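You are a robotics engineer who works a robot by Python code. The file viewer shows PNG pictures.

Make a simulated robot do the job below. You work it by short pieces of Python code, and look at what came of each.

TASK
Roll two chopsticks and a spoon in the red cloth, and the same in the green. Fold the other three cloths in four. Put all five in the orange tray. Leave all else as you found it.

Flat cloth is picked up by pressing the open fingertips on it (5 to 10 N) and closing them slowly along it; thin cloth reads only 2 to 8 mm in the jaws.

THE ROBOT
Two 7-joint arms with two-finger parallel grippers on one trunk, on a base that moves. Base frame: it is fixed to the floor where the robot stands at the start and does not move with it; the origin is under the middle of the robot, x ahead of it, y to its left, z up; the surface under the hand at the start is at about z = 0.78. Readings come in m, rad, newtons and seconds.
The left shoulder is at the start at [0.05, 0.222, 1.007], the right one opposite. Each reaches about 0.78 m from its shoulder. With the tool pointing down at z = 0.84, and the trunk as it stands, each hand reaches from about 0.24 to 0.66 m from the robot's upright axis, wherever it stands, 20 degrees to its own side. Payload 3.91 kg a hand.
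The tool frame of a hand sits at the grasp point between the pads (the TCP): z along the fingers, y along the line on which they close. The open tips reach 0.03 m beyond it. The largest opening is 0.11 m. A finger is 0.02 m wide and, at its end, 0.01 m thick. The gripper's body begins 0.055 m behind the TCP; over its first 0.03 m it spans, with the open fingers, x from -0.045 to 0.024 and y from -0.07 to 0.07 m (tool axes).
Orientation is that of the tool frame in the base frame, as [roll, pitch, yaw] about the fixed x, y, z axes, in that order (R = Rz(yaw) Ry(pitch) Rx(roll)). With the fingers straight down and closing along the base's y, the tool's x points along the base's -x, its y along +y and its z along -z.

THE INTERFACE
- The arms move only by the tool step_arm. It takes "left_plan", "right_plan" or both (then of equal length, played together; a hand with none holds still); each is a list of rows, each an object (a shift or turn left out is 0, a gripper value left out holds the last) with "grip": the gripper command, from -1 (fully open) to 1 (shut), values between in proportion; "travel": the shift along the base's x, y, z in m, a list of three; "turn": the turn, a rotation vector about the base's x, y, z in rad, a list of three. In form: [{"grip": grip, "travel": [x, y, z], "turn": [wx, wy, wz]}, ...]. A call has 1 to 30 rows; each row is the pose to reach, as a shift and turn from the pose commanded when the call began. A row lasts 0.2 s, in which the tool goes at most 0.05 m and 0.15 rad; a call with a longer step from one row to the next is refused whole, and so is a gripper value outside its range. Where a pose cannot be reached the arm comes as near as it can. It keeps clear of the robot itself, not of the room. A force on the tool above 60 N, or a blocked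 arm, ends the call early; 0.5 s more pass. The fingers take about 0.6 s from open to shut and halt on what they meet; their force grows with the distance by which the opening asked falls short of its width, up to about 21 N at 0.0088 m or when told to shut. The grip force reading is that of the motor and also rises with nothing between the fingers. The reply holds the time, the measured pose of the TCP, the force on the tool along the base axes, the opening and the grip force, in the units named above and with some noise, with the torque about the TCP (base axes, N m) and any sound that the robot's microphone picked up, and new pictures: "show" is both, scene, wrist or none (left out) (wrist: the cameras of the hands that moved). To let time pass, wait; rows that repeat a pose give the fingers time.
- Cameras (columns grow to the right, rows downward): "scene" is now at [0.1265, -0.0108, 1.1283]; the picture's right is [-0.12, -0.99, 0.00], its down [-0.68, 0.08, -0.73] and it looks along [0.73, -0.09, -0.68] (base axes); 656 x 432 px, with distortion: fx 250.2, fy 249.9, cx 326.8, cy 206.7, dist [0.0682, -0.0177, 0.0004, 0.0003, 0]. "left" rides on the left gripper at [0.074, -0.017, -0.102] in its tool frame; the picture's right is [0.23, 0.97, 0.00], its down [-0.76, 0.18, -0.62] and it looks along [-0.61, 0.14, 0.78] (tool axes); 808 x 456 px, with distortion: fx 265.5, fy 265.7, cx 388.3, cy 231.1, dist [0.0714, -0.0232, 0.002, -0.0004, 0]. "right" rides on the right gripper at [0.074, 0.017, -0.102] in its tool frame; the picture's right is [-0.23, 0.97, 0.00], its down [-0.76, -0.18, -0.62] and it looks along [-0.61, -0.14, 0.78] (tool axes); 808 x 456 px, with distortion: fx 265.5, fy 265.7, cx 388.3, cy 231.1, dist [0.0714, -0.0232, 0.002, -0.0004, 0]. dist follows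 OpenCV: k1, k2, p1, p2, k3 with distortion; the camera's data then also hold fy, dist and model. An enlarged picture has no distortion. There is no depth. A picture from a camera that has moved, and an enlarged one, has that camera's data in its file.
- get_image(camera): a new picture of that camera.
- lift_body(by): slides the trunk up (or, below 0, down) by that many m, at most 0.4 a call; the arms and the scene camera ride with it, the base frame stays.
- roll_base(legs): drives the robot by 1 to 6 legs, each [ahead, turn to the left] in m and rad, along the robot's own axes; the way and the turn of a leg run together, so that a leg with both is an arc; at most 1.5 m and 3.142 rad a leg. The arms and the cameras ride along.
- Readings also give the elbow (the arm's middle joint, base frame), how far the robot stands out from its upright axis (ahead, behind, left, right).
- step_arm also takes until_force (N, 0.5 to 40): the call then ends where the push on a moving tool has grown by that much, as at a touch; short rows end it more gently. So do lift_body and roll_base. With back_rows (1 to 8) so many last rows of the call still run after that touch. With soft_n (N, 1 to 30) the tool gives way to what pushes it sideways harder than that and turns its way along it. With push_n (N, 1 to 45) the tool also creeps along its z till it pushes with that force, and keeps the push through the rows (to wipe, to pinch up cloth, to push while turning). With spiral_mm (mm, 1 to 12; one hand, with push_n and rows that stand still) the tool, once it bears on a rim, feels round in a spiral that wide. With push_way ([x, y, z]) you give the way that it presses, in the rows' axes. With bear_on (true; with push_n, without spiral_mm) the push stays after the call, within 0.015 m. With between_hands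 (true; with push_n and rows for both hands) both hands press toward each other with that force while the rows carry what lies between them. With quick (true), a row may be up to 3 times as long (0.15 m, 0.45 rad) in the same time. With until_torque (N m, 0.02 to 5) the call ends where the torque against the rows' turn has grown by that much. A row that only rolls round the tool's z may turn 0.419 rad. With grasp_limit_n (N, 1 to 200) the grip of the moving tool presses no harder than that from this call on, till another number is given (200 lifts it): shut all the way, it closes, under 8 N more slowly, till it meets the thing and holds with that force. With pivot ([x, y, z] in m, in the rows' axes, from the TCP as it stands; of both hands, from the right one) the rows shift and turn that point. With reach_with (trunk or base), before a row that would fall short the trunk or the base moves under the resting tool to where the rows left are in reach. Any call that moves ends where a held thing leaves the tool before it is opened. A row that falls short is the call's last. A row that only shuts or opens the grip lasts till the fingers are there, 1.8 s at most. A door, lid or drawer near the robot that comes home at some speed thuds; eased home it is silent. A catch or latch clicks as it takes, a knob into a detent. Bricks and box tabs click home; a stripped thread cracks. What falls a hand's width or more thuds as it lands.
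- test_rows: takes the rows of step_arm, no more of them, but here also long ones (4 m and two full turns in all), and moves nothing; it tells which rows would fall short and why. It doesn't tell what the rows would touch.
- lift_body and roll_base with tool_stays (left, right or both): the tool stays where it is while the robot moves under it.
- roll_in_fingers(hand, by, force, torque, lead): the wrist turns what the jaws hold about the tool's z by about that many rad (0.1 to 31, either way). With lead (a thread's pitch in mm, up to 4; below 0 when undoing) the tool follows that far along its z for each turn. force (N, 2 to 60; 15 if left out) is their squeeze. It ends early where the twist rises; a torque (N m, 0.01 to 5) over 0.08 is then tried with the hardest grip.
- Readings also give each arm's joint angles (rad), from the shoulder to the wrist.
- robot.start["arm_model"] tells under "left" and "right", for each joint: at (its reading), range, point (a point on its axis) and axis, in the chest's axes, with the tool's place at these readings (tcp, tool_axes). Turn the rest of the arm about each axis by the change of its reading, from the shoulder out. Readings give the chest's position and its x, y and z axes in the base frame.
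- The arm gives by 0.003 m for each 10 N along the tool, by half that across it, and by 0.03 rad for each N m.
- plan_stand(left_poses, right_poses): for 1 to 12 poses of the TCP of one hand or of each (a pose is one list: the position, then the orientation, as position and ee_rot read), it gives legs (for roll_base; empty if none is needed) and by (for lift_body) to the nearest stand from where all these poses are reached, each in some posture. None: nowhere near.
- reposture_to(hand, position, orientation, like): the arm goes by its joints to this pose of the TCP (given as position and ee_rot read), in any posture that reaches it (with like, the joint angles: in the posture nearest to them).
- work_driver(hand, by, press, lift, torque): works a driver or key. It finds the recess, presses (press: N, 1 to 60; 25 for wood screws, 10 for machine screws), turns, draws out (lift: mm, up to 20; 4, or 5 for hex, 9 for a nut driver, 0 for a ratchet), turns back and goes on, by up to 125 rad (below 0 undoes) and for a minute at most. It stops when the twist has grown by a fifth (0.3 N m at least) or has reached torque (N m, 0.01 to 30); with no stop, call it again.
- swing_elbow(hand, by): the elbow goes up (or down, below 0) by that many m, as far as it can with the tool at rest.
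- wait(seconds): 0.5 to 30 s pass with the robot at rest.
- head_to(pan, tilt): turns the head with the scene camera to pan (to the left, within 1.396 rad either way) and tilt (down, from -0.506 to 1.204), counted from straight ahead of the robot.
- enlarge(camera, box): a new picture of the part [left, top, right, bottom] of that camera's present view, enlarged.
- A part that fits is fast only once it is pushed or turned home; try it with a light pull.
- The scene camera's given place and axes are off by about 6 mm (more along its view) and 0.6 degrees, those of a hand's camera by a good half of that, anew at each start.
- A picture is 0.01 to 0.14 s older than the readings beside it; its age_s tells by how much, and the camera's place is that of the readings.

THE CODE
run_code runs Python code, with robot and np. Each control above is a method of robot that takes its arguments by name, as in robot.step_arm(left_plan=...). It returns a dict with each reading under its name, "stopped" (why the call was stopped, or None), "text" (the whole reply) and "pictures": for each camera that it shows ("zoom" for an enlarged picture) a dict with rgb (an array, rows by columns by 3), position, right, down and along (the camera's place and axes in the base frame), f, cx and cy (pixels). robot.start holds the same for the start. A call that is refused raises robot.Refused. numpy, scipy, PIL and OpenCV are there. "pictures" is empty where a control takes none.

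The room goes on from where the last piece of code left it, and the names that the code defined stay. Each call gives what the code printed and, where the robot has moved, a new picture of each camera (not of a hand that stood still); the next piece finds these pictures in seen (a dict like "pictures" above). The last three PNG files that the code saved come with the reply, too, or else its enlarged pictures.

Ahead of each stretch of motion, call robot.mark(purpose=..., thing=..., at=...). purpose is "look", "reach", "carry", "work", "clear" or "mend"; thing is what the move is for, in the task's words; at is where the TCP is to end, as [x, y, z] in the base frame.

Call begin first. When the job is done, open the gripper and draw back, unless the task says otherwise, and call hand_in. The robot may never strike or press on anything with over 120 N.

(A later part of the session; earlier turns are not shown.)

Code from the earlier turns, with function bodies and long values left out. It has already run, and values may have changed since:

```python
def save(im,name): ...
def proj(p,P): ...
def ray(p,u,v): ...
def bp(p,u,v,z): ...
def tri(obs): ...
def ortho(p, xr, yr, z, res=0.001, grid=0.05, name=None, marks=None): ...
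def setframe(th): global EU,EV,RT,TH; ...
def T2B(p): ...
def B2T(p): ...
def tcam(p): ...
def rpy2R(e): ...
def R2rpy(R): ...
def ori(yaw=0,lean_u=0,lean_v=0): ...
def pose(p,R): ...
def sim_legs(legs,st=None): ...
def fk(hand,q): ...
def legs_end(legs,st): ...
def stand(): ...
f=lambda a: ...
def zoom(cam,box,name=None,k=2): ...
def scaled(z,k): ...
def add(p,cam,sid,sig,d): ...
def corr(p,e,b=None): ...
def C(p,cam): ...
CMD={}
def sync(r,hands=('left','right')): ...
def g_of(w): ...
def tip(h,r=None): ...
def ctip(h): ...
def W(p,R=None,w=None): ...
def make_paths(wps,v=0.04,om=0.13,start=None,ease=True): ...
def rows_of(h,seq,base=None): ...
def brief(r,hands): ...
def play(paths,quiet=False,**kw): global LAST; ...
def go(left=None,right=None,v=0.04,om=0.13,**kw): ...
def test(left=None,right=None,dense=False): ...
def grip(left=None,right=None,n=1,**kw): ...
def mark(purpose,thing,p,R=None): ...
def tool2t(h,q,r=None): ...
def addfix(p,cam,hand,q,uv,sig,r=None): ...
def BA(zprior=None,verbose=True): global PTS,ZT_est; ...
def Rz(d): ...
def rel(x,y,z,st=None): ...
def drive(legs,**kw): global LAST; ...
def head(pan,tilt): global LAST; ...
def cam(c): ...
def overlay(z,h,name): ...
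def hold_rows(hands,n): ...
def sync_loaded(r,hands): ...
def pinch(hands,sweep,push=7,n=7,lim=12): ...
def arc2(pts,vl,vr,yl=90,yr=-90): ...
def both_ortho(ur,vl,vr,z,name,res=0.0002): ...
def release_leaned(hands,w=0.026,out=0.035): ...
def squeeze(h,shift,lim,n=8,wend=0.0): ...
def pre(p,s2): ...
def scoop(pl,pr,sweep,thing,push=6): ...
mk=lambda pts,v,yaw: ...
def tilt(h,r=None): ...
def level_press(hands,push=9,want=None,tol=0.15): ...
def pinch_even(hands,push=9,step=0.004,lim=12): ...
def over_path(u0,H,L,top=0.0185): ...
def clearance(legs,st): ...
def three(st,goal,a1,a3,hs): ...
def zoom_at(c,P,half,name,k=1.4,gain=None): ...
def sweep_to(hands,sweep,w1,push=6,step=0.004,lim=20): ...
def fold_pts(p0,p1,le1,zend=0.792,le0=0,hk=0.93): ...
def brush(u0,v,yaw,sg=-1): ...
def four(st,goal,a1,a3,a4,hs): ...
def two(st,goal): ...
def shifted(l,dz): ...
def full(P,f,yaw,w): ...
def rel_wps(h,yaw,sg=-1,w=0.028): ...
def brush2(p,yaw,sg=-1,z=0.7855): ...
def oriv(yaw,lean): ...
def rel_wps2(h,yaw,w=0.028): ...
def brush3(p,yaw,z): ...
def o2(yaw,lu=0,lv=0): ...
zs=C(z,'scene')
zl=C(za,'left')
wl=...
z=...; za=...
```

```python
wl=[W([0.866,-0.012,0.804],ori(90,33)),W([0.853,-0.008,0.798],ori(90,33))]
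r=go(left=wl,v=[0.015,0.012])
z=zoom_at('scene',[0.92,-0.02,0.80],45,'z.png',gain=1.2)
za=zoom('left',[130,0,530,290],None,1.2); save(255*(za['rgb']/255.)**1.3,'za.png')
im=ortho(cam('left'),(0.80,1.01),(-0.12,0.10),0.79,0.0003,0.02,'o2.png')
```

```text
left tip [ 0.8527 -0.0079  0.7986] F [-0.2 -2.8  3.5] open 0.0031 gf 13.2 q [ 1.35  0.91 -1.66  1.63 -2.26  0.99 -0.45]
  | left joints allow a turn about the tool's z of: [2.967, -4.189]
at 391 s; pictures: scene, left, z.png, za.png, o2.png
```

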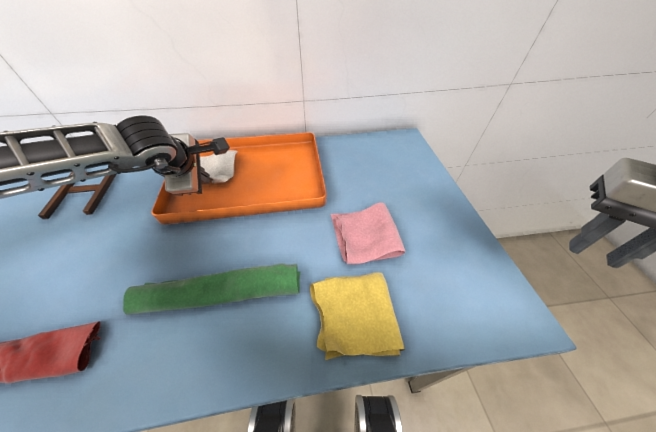

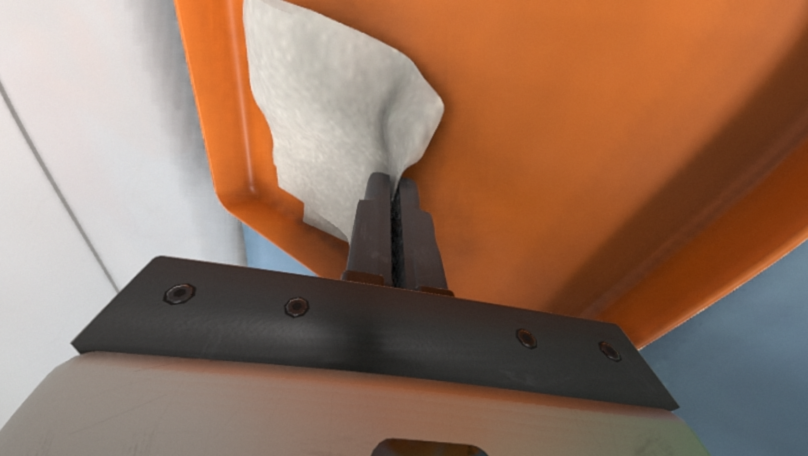

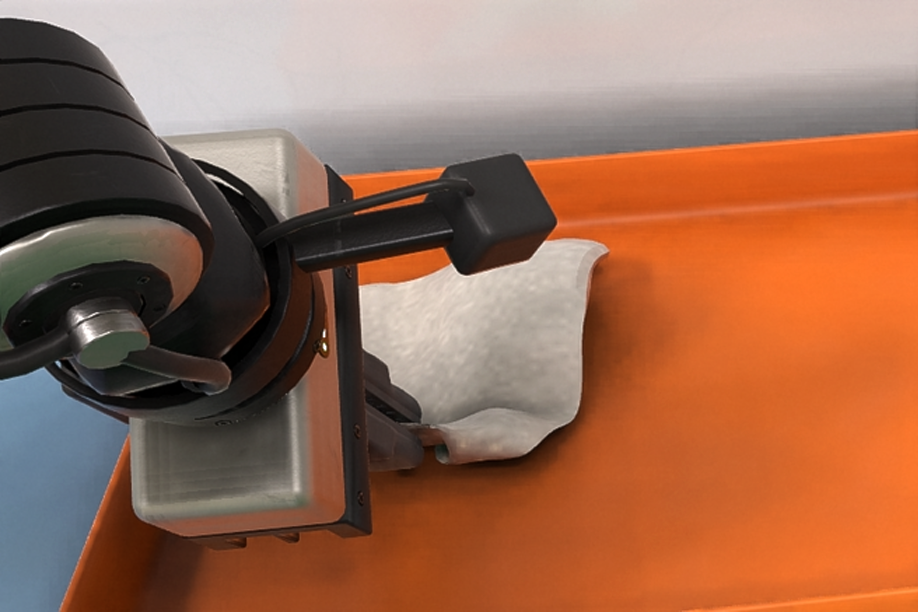

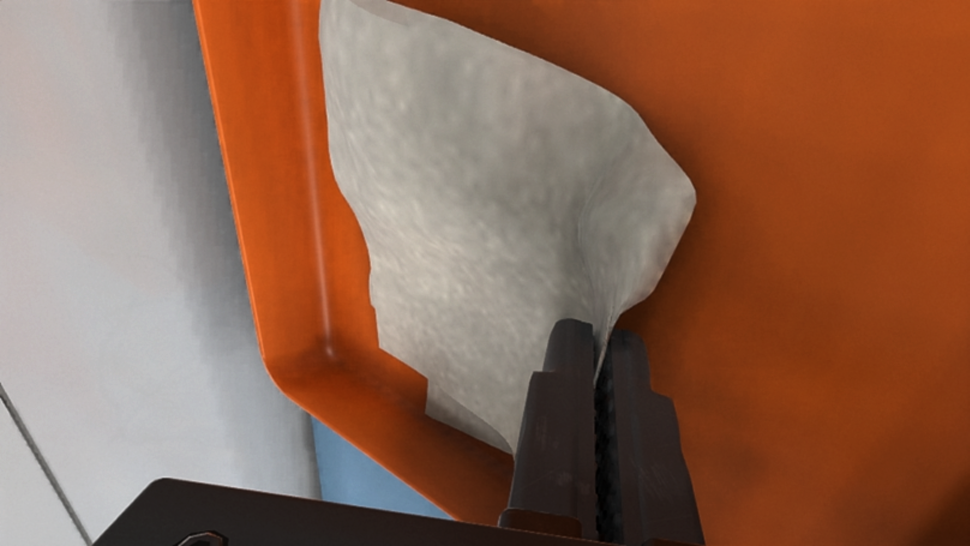

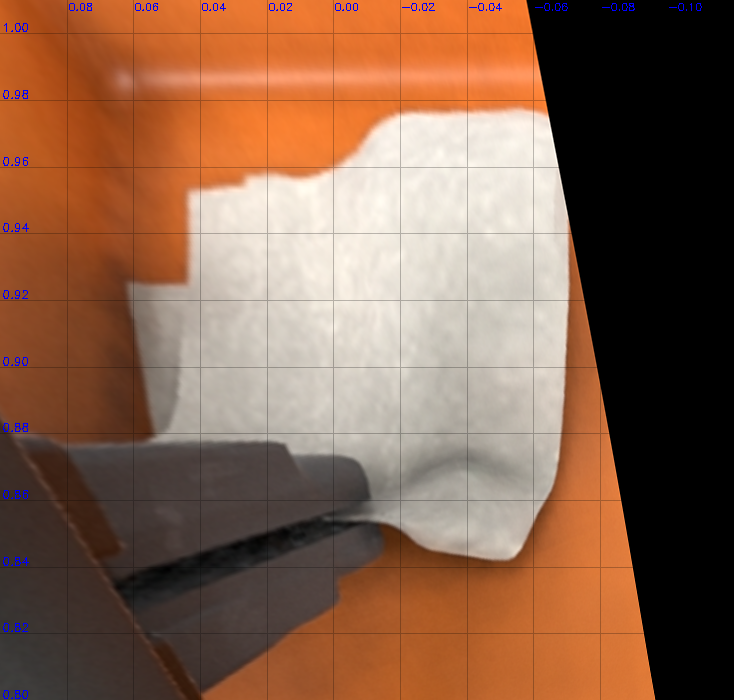

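```python
R=RT.T@CMD['left'][1]; y=R[:,1]*np.sign(R[2,1]); p=ctip('left'); w=0.02
p1=p+y*(w-0.003)/2*0.8
wp=[W(p1,None,w),W(p1+[-0.024,0,0.014],ori(90,30)),W([0.80,-0.04,0.875],ori(100,18),0.03)]
mark('clear','white cloth',wp[-1][0],wp[-1][1])
r=go(left=wp,v=[0.01,0.018,0.035])
z=zoom_at('scene',[0.92,-0.0,0.80],36,'z.png',gain=1.2)
za=zoom_at('left',[0.91,0.0,0.79],90,'za.png',gain=1.3)
```

```text
left tip [ 0.7993 -0.0407  0.8744] F [-1.4 -0.   0.3] open 0.0311 gf 0.0 q [ 1.52  0.87 -1.58  1.7  -1.87  1.36 -0.38]
  | left joints allow a turn about the tool's z of: [2.618, -3.491]
at 392 s; pictures: scene, left, z.png, za.png
```

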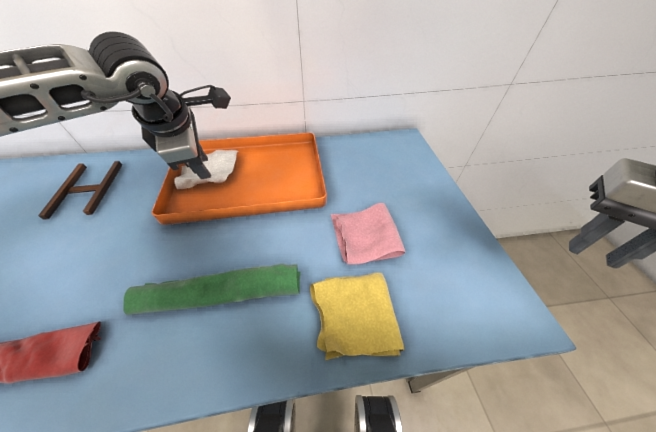

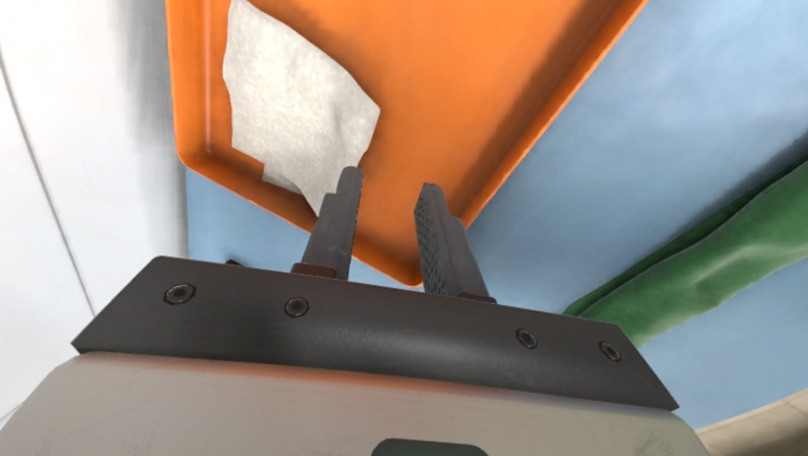

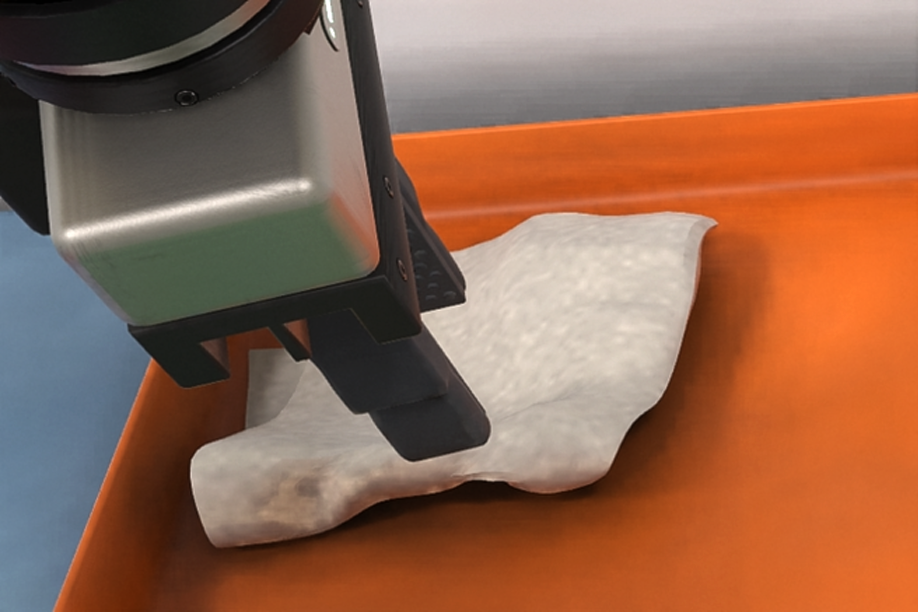

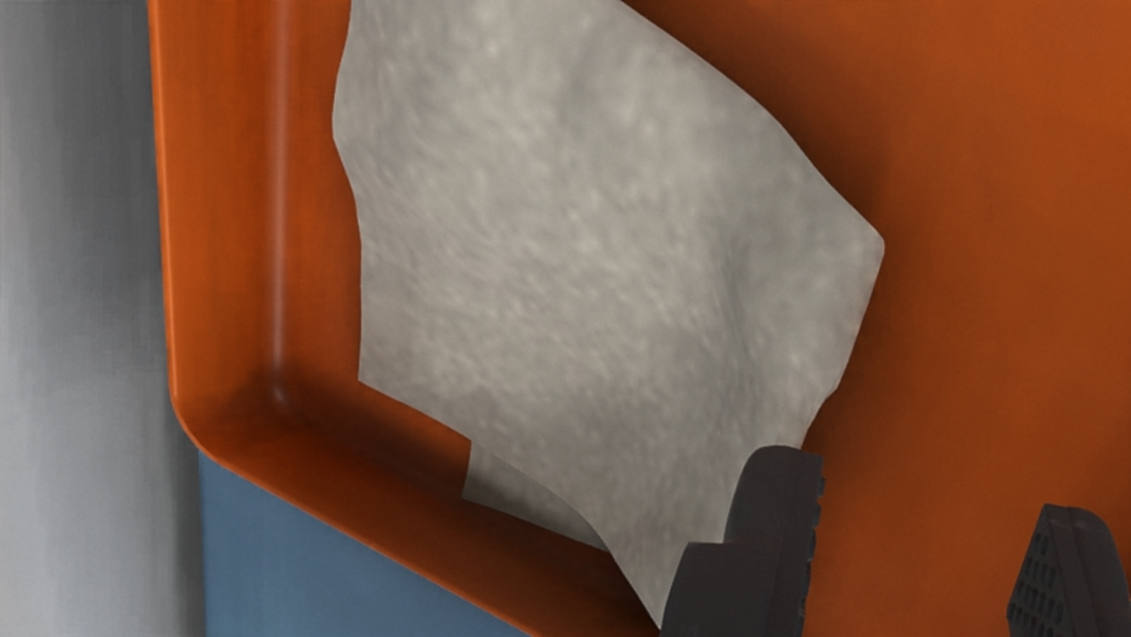

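```python
a=cam('left'); s=cam('scene'); zs=C(z,'scene'); zl=C(za,'left')
print('spineR',tri([(zs,603,478),(zl,884,243)]))
print('botcorner',tri([(zs,249,349),(zl,463,497)]))
print('farR',tri([(zs,717,222),(a,232,-3)]))
print('bump',tri([(zs,537,213),(zl,333,128)]))
print('notch',tri([(zs,660,400),(zl,772,112)]))
zb=zoom('left',[170,0,400,130],None,1.2); save(255*(zb['rgb']/255.)**1.2,'zb.png')
zc=zoom('scene',[200,140,250,190],None,1.6); im=zc['rgb'].astype(float); save(np.clip(255*(im/255)**0.9,0,255),'zc.png')
```

```text
spineR (array([ 0.83884925, -0.05365255,  0.79767182]), array([0.0015, 0.0015]))
botcorner (array([0.93180465, 0.06911536, 0.78255209]), array([0.0001, 0.0001]))
farR (array([ 0.97015324, -0.06996247,  0.78767779]), array([0.001, 0.001]))
bump (array([ 0.96388811, -0.01956652,  0.80126262]), array([0.0006, 0.0006]))
notch (array([ 0.8686816 , -0.06630261,  0.79947004]), array([0.0008, 0.0008]))
at 392 s; pictures: zb.png, zc.png
```

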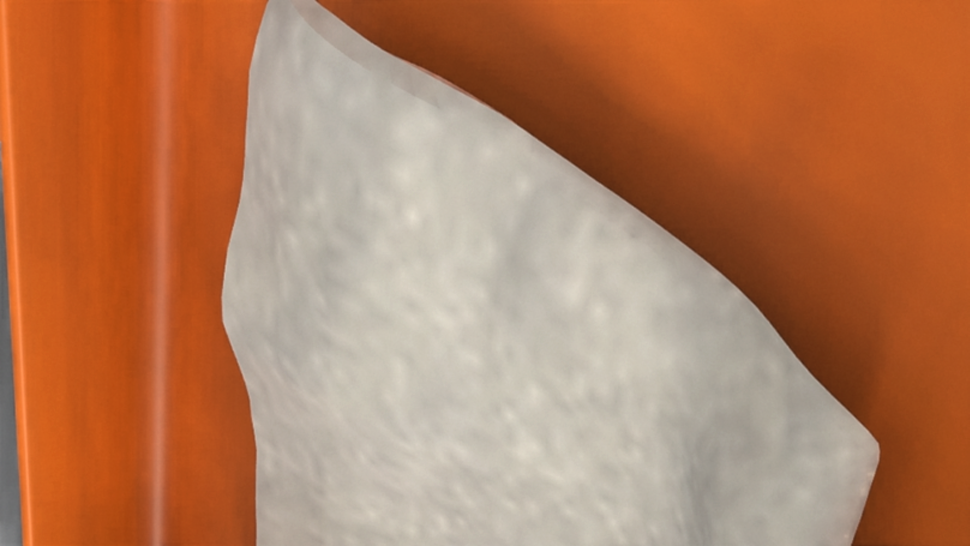

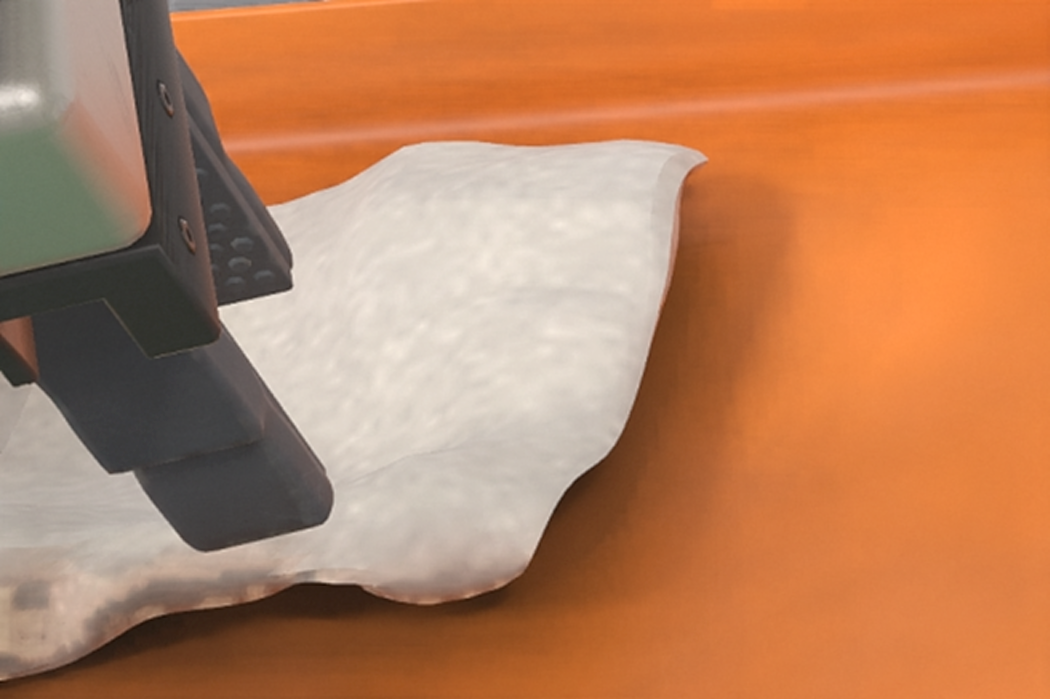

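```python
def campose(p,R,c='left'):
    Rt=RT.T@R; tcp=np.array(p)-0.03*Rt[:,2]; sg=1 if c=='left' else -1
    d=dict(a); d['position']=tcp+Rt@np.array([0.074,-0.017*sg,-0.102]); d['right']=Rt@np.array([0.23*sg,0.97,0]); d['down']=Rt@np.array([-0.76,0.18*sg,-0.62]); d['along']=Rt@np.array([-0.61,0.14*sg,0.78]); return d
for p,R in (([0.76,-0.15,0.86],ori(100,10)),([0.72,-0.22,0.85],ori(110,10)),([0.70,-0.25,0.84],ori(110,10)),([0.70,-0.25,0.84],ori(90,10,20)),([0.74,-0.2,0.85],ori(90,10,25)),([0.76,-0.18,0.84],ori(80,15,30))):
    d=campose(p,R); P=np.array([[0.85,-0.06,0.79],[0.97,-0.07,0.79]]); dv=P.mean(0)-d['position']
    print(p,d['position'].round(2),proj(d,P).round(0).tolist(),'elev',round(np.degrees(np.arctan2(-dv[2],np.hypot(dv[0],dv[1])))))
```

```text
[0.76, -0.15, 0.86] [ 0.77 -0.22  1.  ] [[274.0, 194.0], [136.0, 123.0]] elev 44
[0.72, -0.22, 0.85] [ 0.74 -0.28  0.99] [[191.0, 211.0], [47.0, 123.0]] elev 35
[0.7, -0.25, 0.84] [ 0.72 -0.31  0.98] [[156.0, 226.0], [12.0, 142.0]] elev 31
[0.7, -0.25, 0.84] [ 0.7  -0.36  0.94] [[249.0, 218.0], [142.0, 179.0]] elev 22
[0.74, -0.2, 0.85] [ 0.74 -0.32  0.94] [[282.0, 186.0], [163.0, 139.0]] elev 26
[0.76, -0.18, 0.84] [ 0.74 -0.31  0.91] [[315.0, 186.0], [203.0, 148.0]] elev 23
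at 392 s; pictures: none, as the robot has not moved
```

```python
wp=[W([0.73,-0.22,0.85],ori(95,10,22),0.036)]
if test(left=wp):
    mark('reach','pink cloth',[0.652,-0.40,0.822],ori(180))
    r=go(left=wp,v=0.042)
    za=zoom_at('left',[0.91,-0.04,0.79],55,'za.png',gain=0.8)
    z=zoom_at('scene',[0.91,-0.0,0.79],30,'z.png',gain=1.0)
```

```text
every row is in reach
left tip [ 0.729  -0.2203  0.8491] F [-0.4  0.8  1.4] open 0.037 gf 0.0 q [ 1.52  0.1  -1.69  1.31 -1.83  1.78 -0.1 ]
  | left joints allow a turn about the tool's z of: [2.793, -3.142]
at 394 s; pictures: scene, left, za.png, z.png
```

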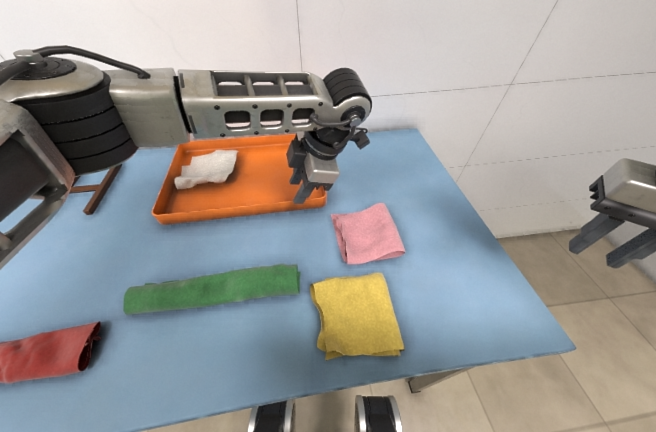

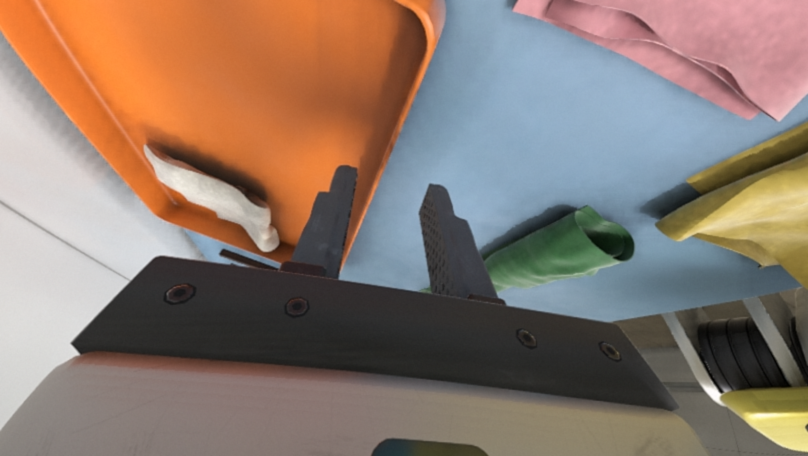

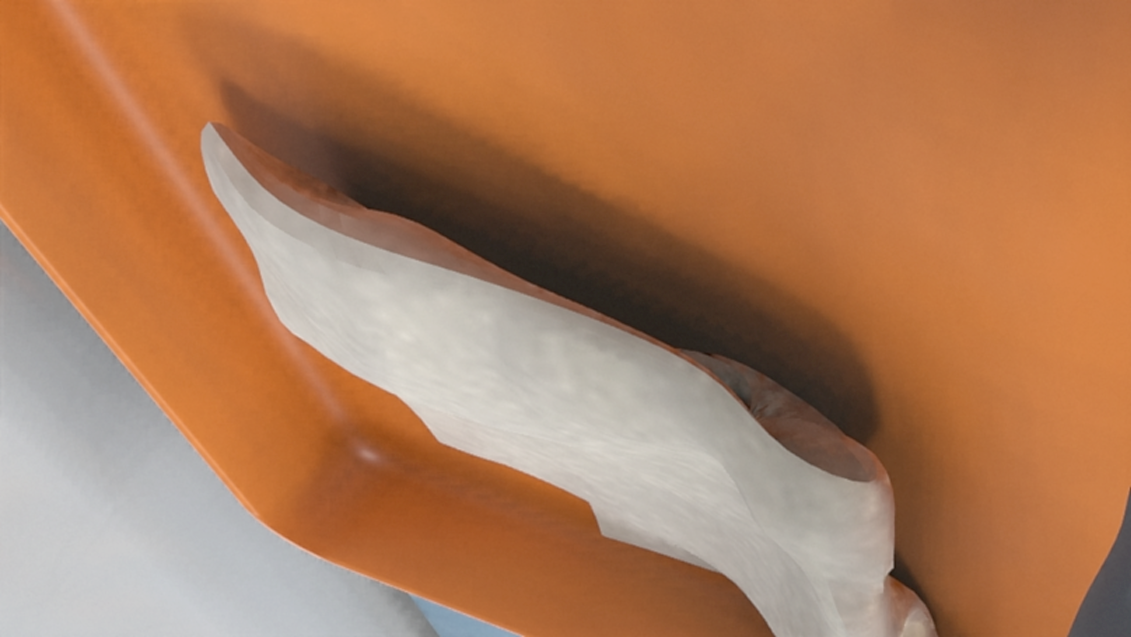

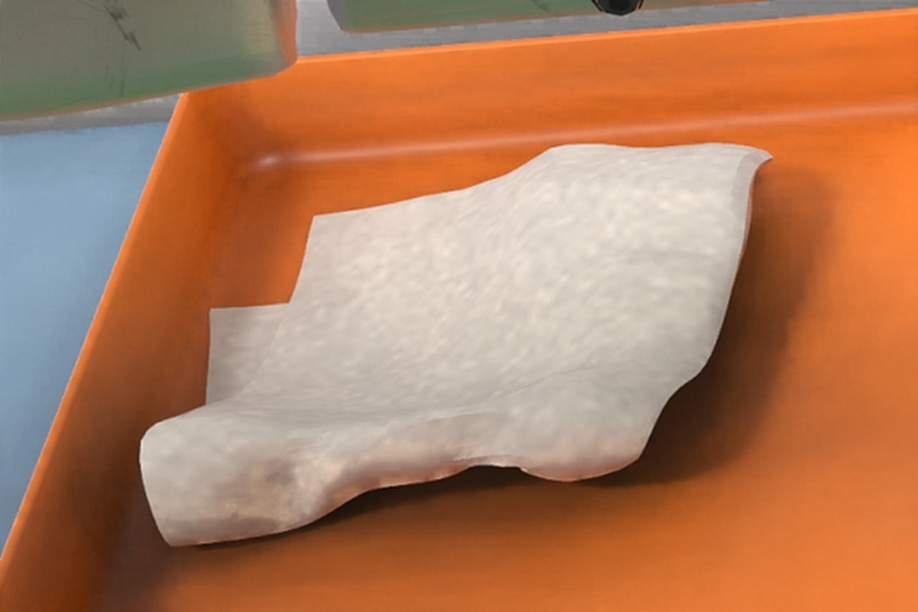

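```python
wl=[W([0.685,-0.33,0.86],ori(140,4,10),0.044),W([0.656,-0.395,0.842],ori(175,0,3),0.047),W([0.653,-0.401,0.822],ori(180,0,2.5),0.047)]
rest=[W([0.653,-0.40,0.782]),W([0.66,-0.36,0.92],ori(180)),W([0.78,-0.27,0.94],ori(130,10)),W([0.915,-0.205,0.90],ori(90,28)),W([0.915,-0.205,0.87],ori(90,30)),W([0.875,-0.205,0.797],ori(90,33))]
if test(left=wl+rest):
    r=go(left=wl,v=[0.046,0.044,0.025])
    im=ortho(cam('left'),(0.56,0.75),(-0.46,-0.27),0.789,0.00025,0.01,'o2.png')
```

```text
every row is in reach
left tip [ 0.6526 -0.4017  0.8213] F [-0.3  0.9  1.2] open 0.0459 gf 0.0 q [ 1.36 -0.27 -1.49  0.97 -1.82  1.61  1.38]
  | left joints allow a turn about the tool's z of: [4.363, -1.571]
at 397 s; pictures: scene, left, o2.png
```

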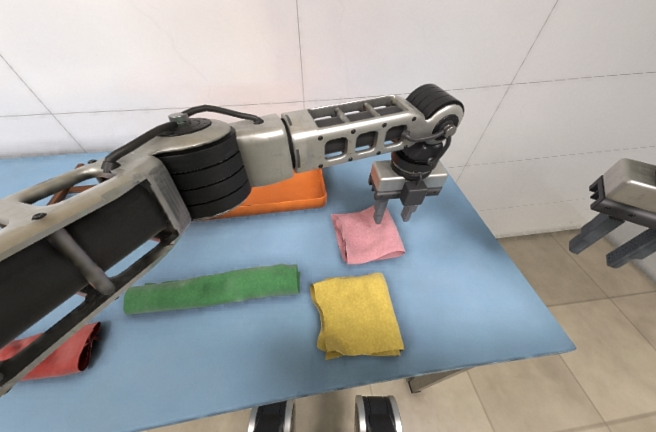

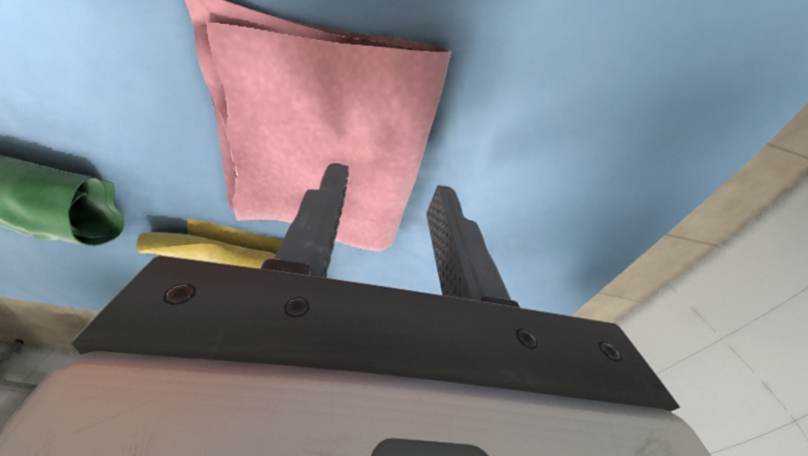

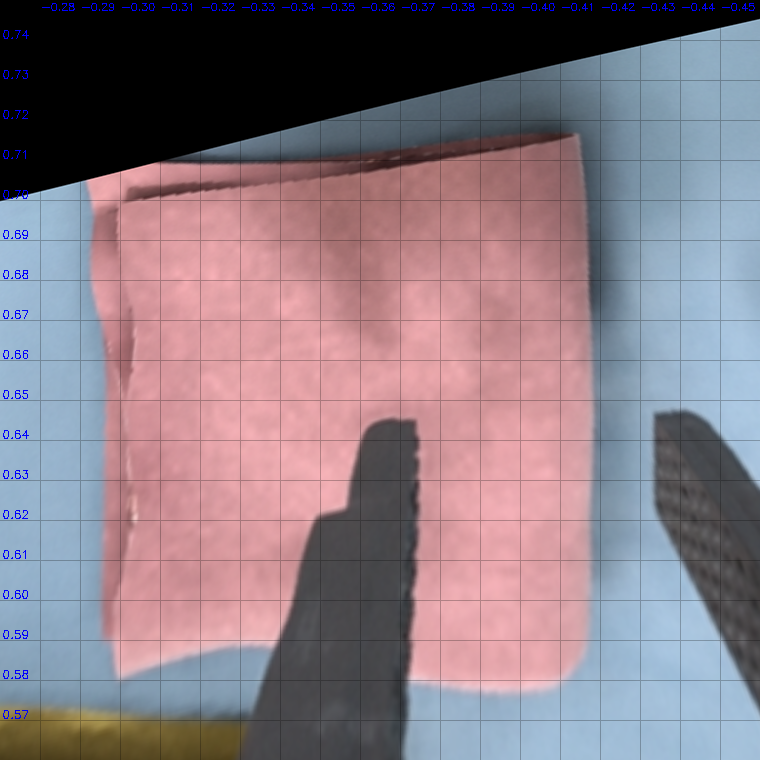

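```python
pl=np.array([0.651,-0.3995,0.7845])
r=go(left=[W(pl+[0,0,0.014]),W(pl)],v=[0.016,0.009],quiet=True)
mark('reach','pink cloth',pl+[0,0.02,-0.002],ori(180,0,2.5))
H=['left']
r=play(hold_rows(H,4),push_n=6); sync_loaded(r,H); print(tilt('left'))
r=sweep_to(H,[0,1,0],0.02)
za=zoom_at('left',[0.651,-0.385,0.79],100,'za.png',gain=1.0)
z=zoom_at('scene',[0.65,-0.37,0.79],36,'z.png',gain=1.0)
```

```text
left tip [ 0.6507 -0.4001  0.7816] F [0.1 1.7 6.7] open 0.0459 gf 0.1 q [ 1.29 -0.27 -1.54  0.94 -1.86  1.54  1.36]
  | left joints allow a turn about the tool's z of: [4.363, -1.745]
[-0.11  2.38]
left tip [ 0.6509 -0.3875  0.7819] F [ 0.4 -1.9  6.2] open 0.0207 gf 1.5 q [ 1.29 -0.22 -1.54  1.02 -1.86  1.54  1.39]
  | left joints allow a turn about the tool's z of: [4.363, -1.571]
at 401 s; pictures: scene, left, za.png, z.png
```

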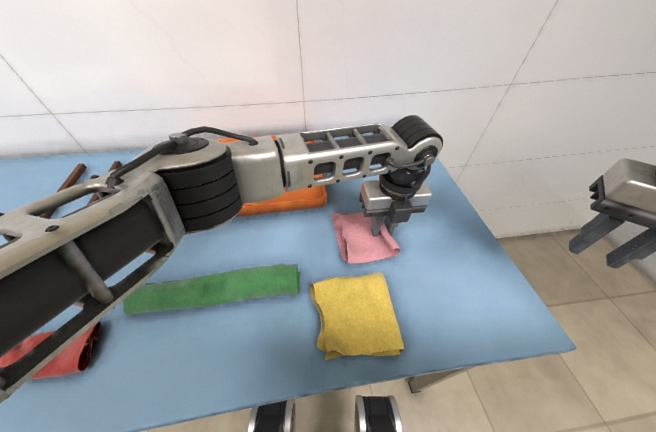

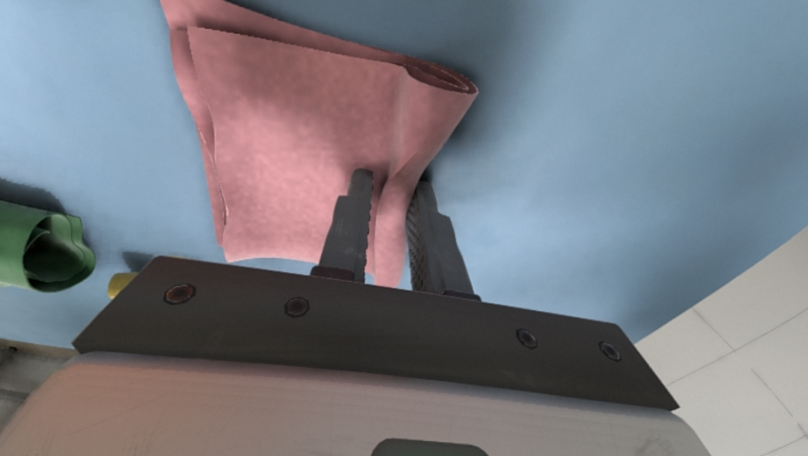

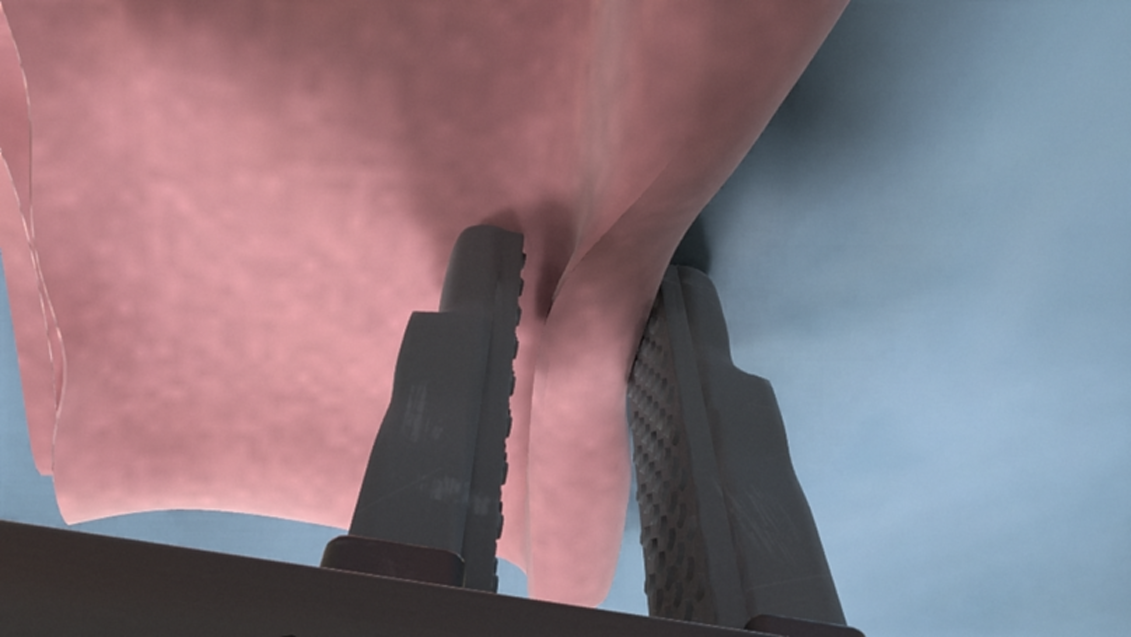

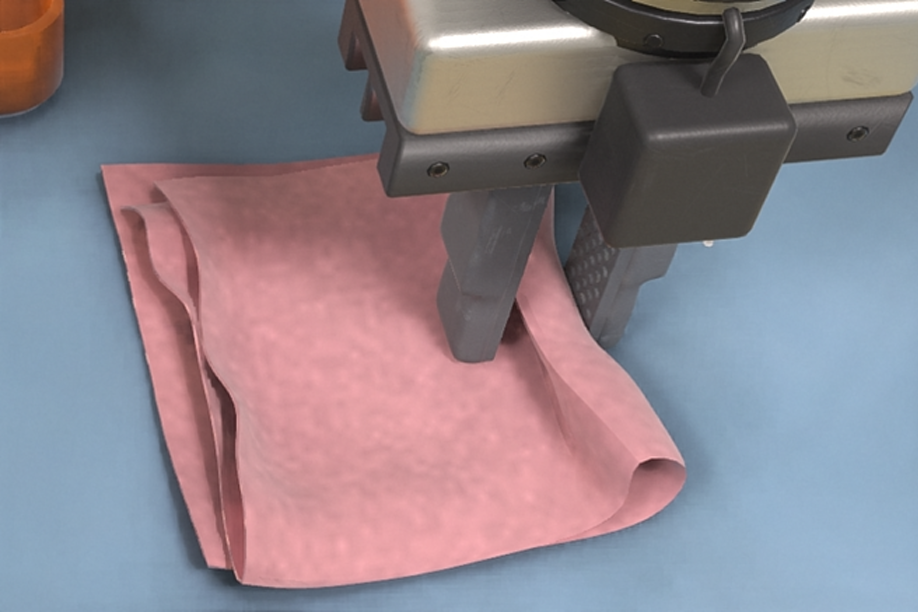

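```python
r=sweep_to(H,[0,1,0],0.0,push=4,lim=18)
za=zoom_at('left',[0.651,-0.38,0.79],100,'za.png',gain=1.0)
z=zoom_at('scene',[0.65,-0.37,0.79],36,'z.png',gain=1.0)
```

```text
left tip [ 0.6509 -0.3784  0.7825] F [ 0.2 -1.6  3.9] open 0.0126 gf 16.3 q [ 1.29 -0.18 -1.54  1.08 -1.86  1.55  1.4 ]
  | left joints allow a turn about the tool's z of: [4.363, -1.571]
at 403 s; pictures: scene, left, za.png, z.png
```

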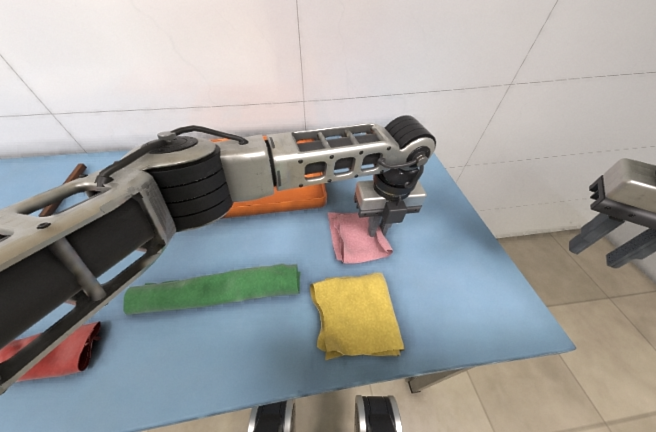

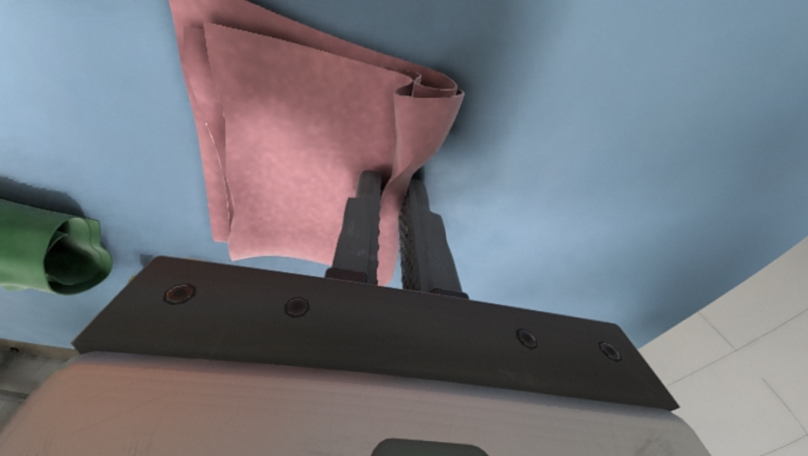

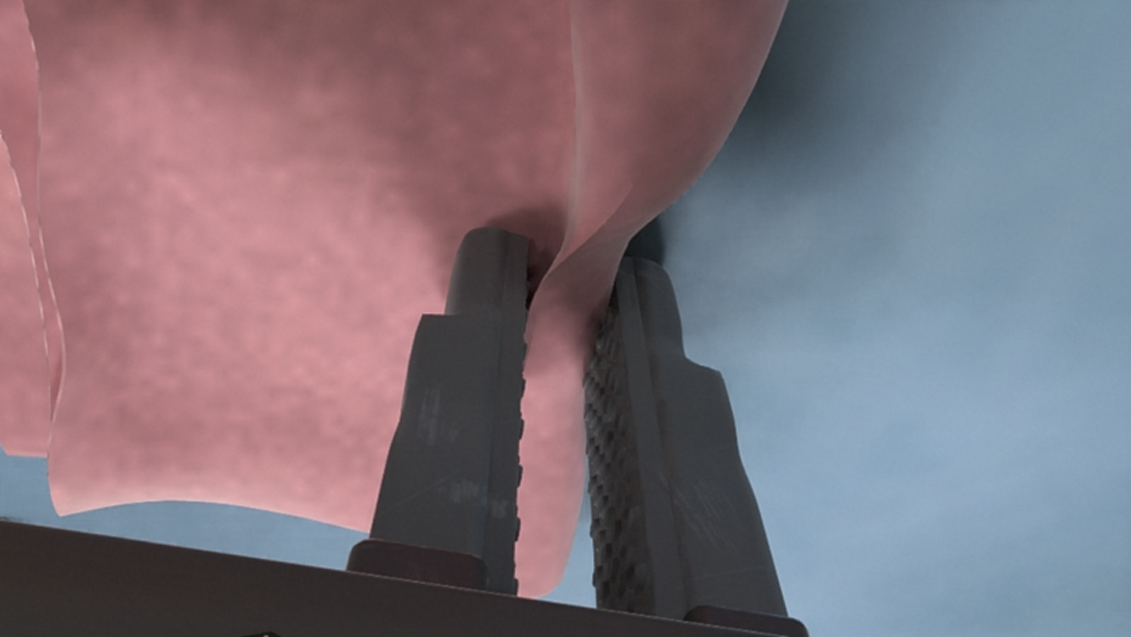

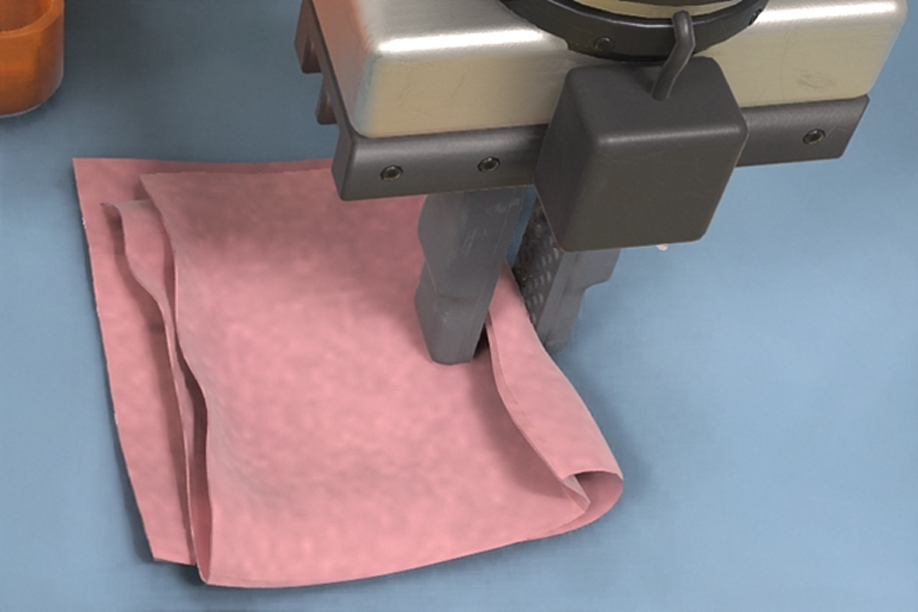

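```python
p0=ctip('left'); print(p0)
mark('carry','pink cloth',[0.875,-0.205,0.797],ori(90,33))
r=go(left=[W(p0+[0,0,0.002]),W(p0+[0,0,0.005]),W(p0+[0,0.001,0.009])],v=0.002)
za=zoom_at('left',[0.651,-0.38,0.79],100,'za.png',gain=1.0)
z=zoom_at('scene',[0.65,-0.37,0.79],36,'z.png',gain=1.0)
```

```text
[ 0.65088822 -0.37836188  0.7813524 ]
left tip [ 0.6507 -0.3772  0.7903] F [0.6 0.3 0.1] open 0.0118 gf 15.8 q [ 1.3  -0.17 -1.53  1.09 -1.85  1.56  1.41]
  | left joints allow a turn about the tool's z of: [4.363, -1.571]
at 404 s; pictures: scene, left, za.png, z.png
```

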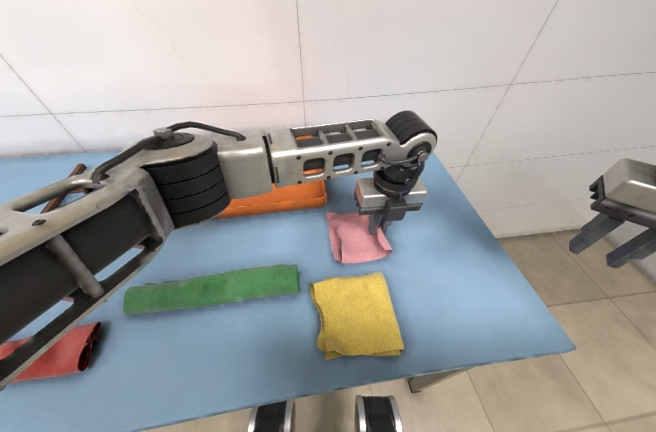

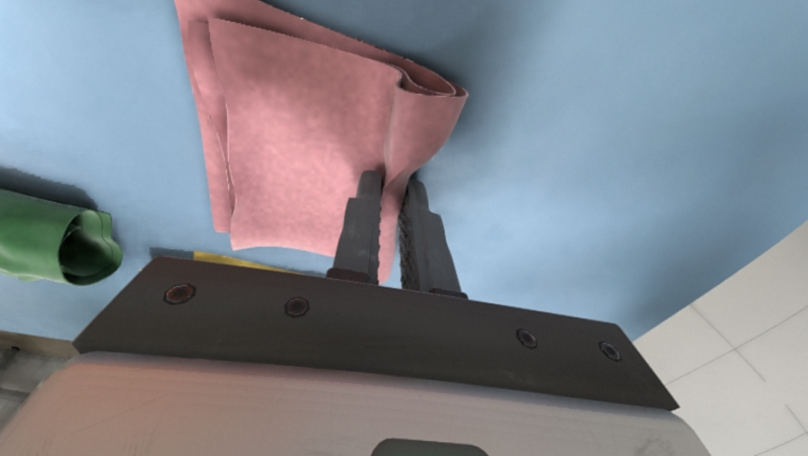

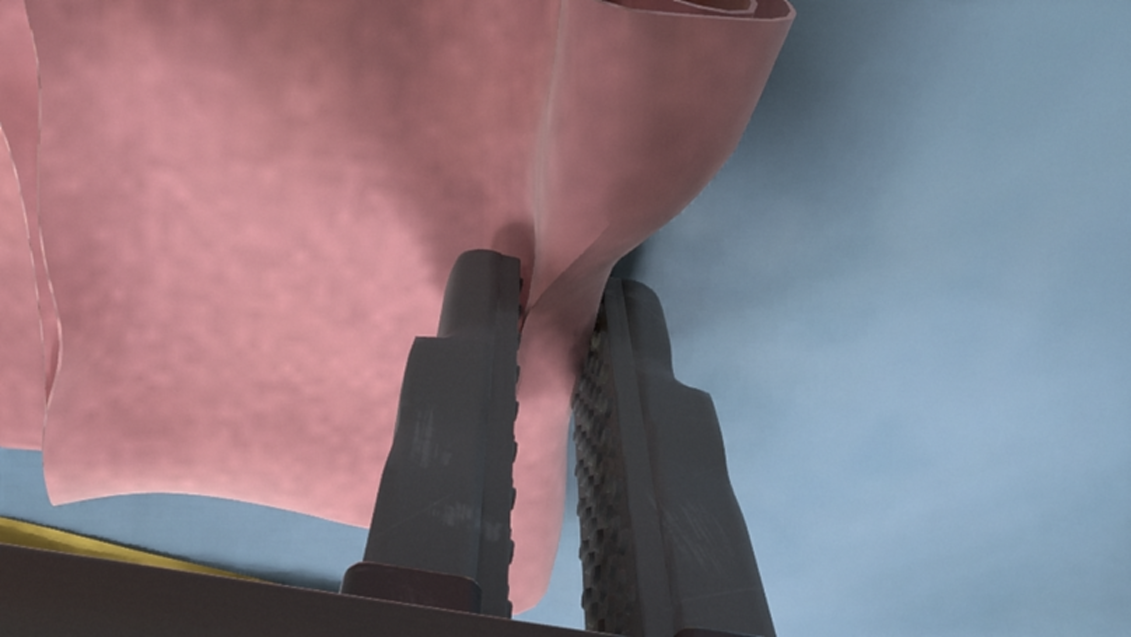

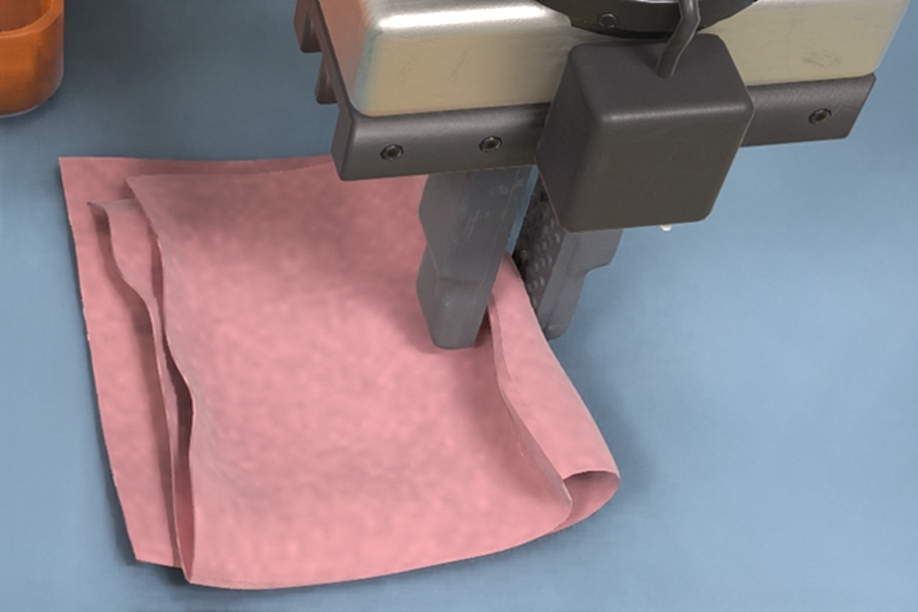

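```python
wl=[W([0.652,-0.368,0.84],ori(180,0,4)),W([0.66,-0.35,0.905],ori(177,0,3)),W([0.73,-0.295,0.942],ori(145,4)),W([0.84,-0.225,0.94],ori(105,16))]
if test(left=wl):
    r=go(left=wl,v=[0.02,0.03,0.035,0.035])
    z=zoom_at('scene',[0.85,-0.225,0.89],45,'z.png',gain=1.0)
    za=zoom('left',[200,0,560,290],None,1.2); save(za['rgb'],'za.png')
```

```text
every row is in reach
left tip [ 0.8399 -0.2236  0.94  ] F [-1.6 -1.2  1.2] open 0.012 gf 16.3 q [ 1.61  0.24 -1.47  1.13 -1.83  1.55 -0.28]
  | left joints allow a turn about the tool's z of: [2.618, -3.316]
at 408 s; pictures: scene, left, z.png, za.png
```

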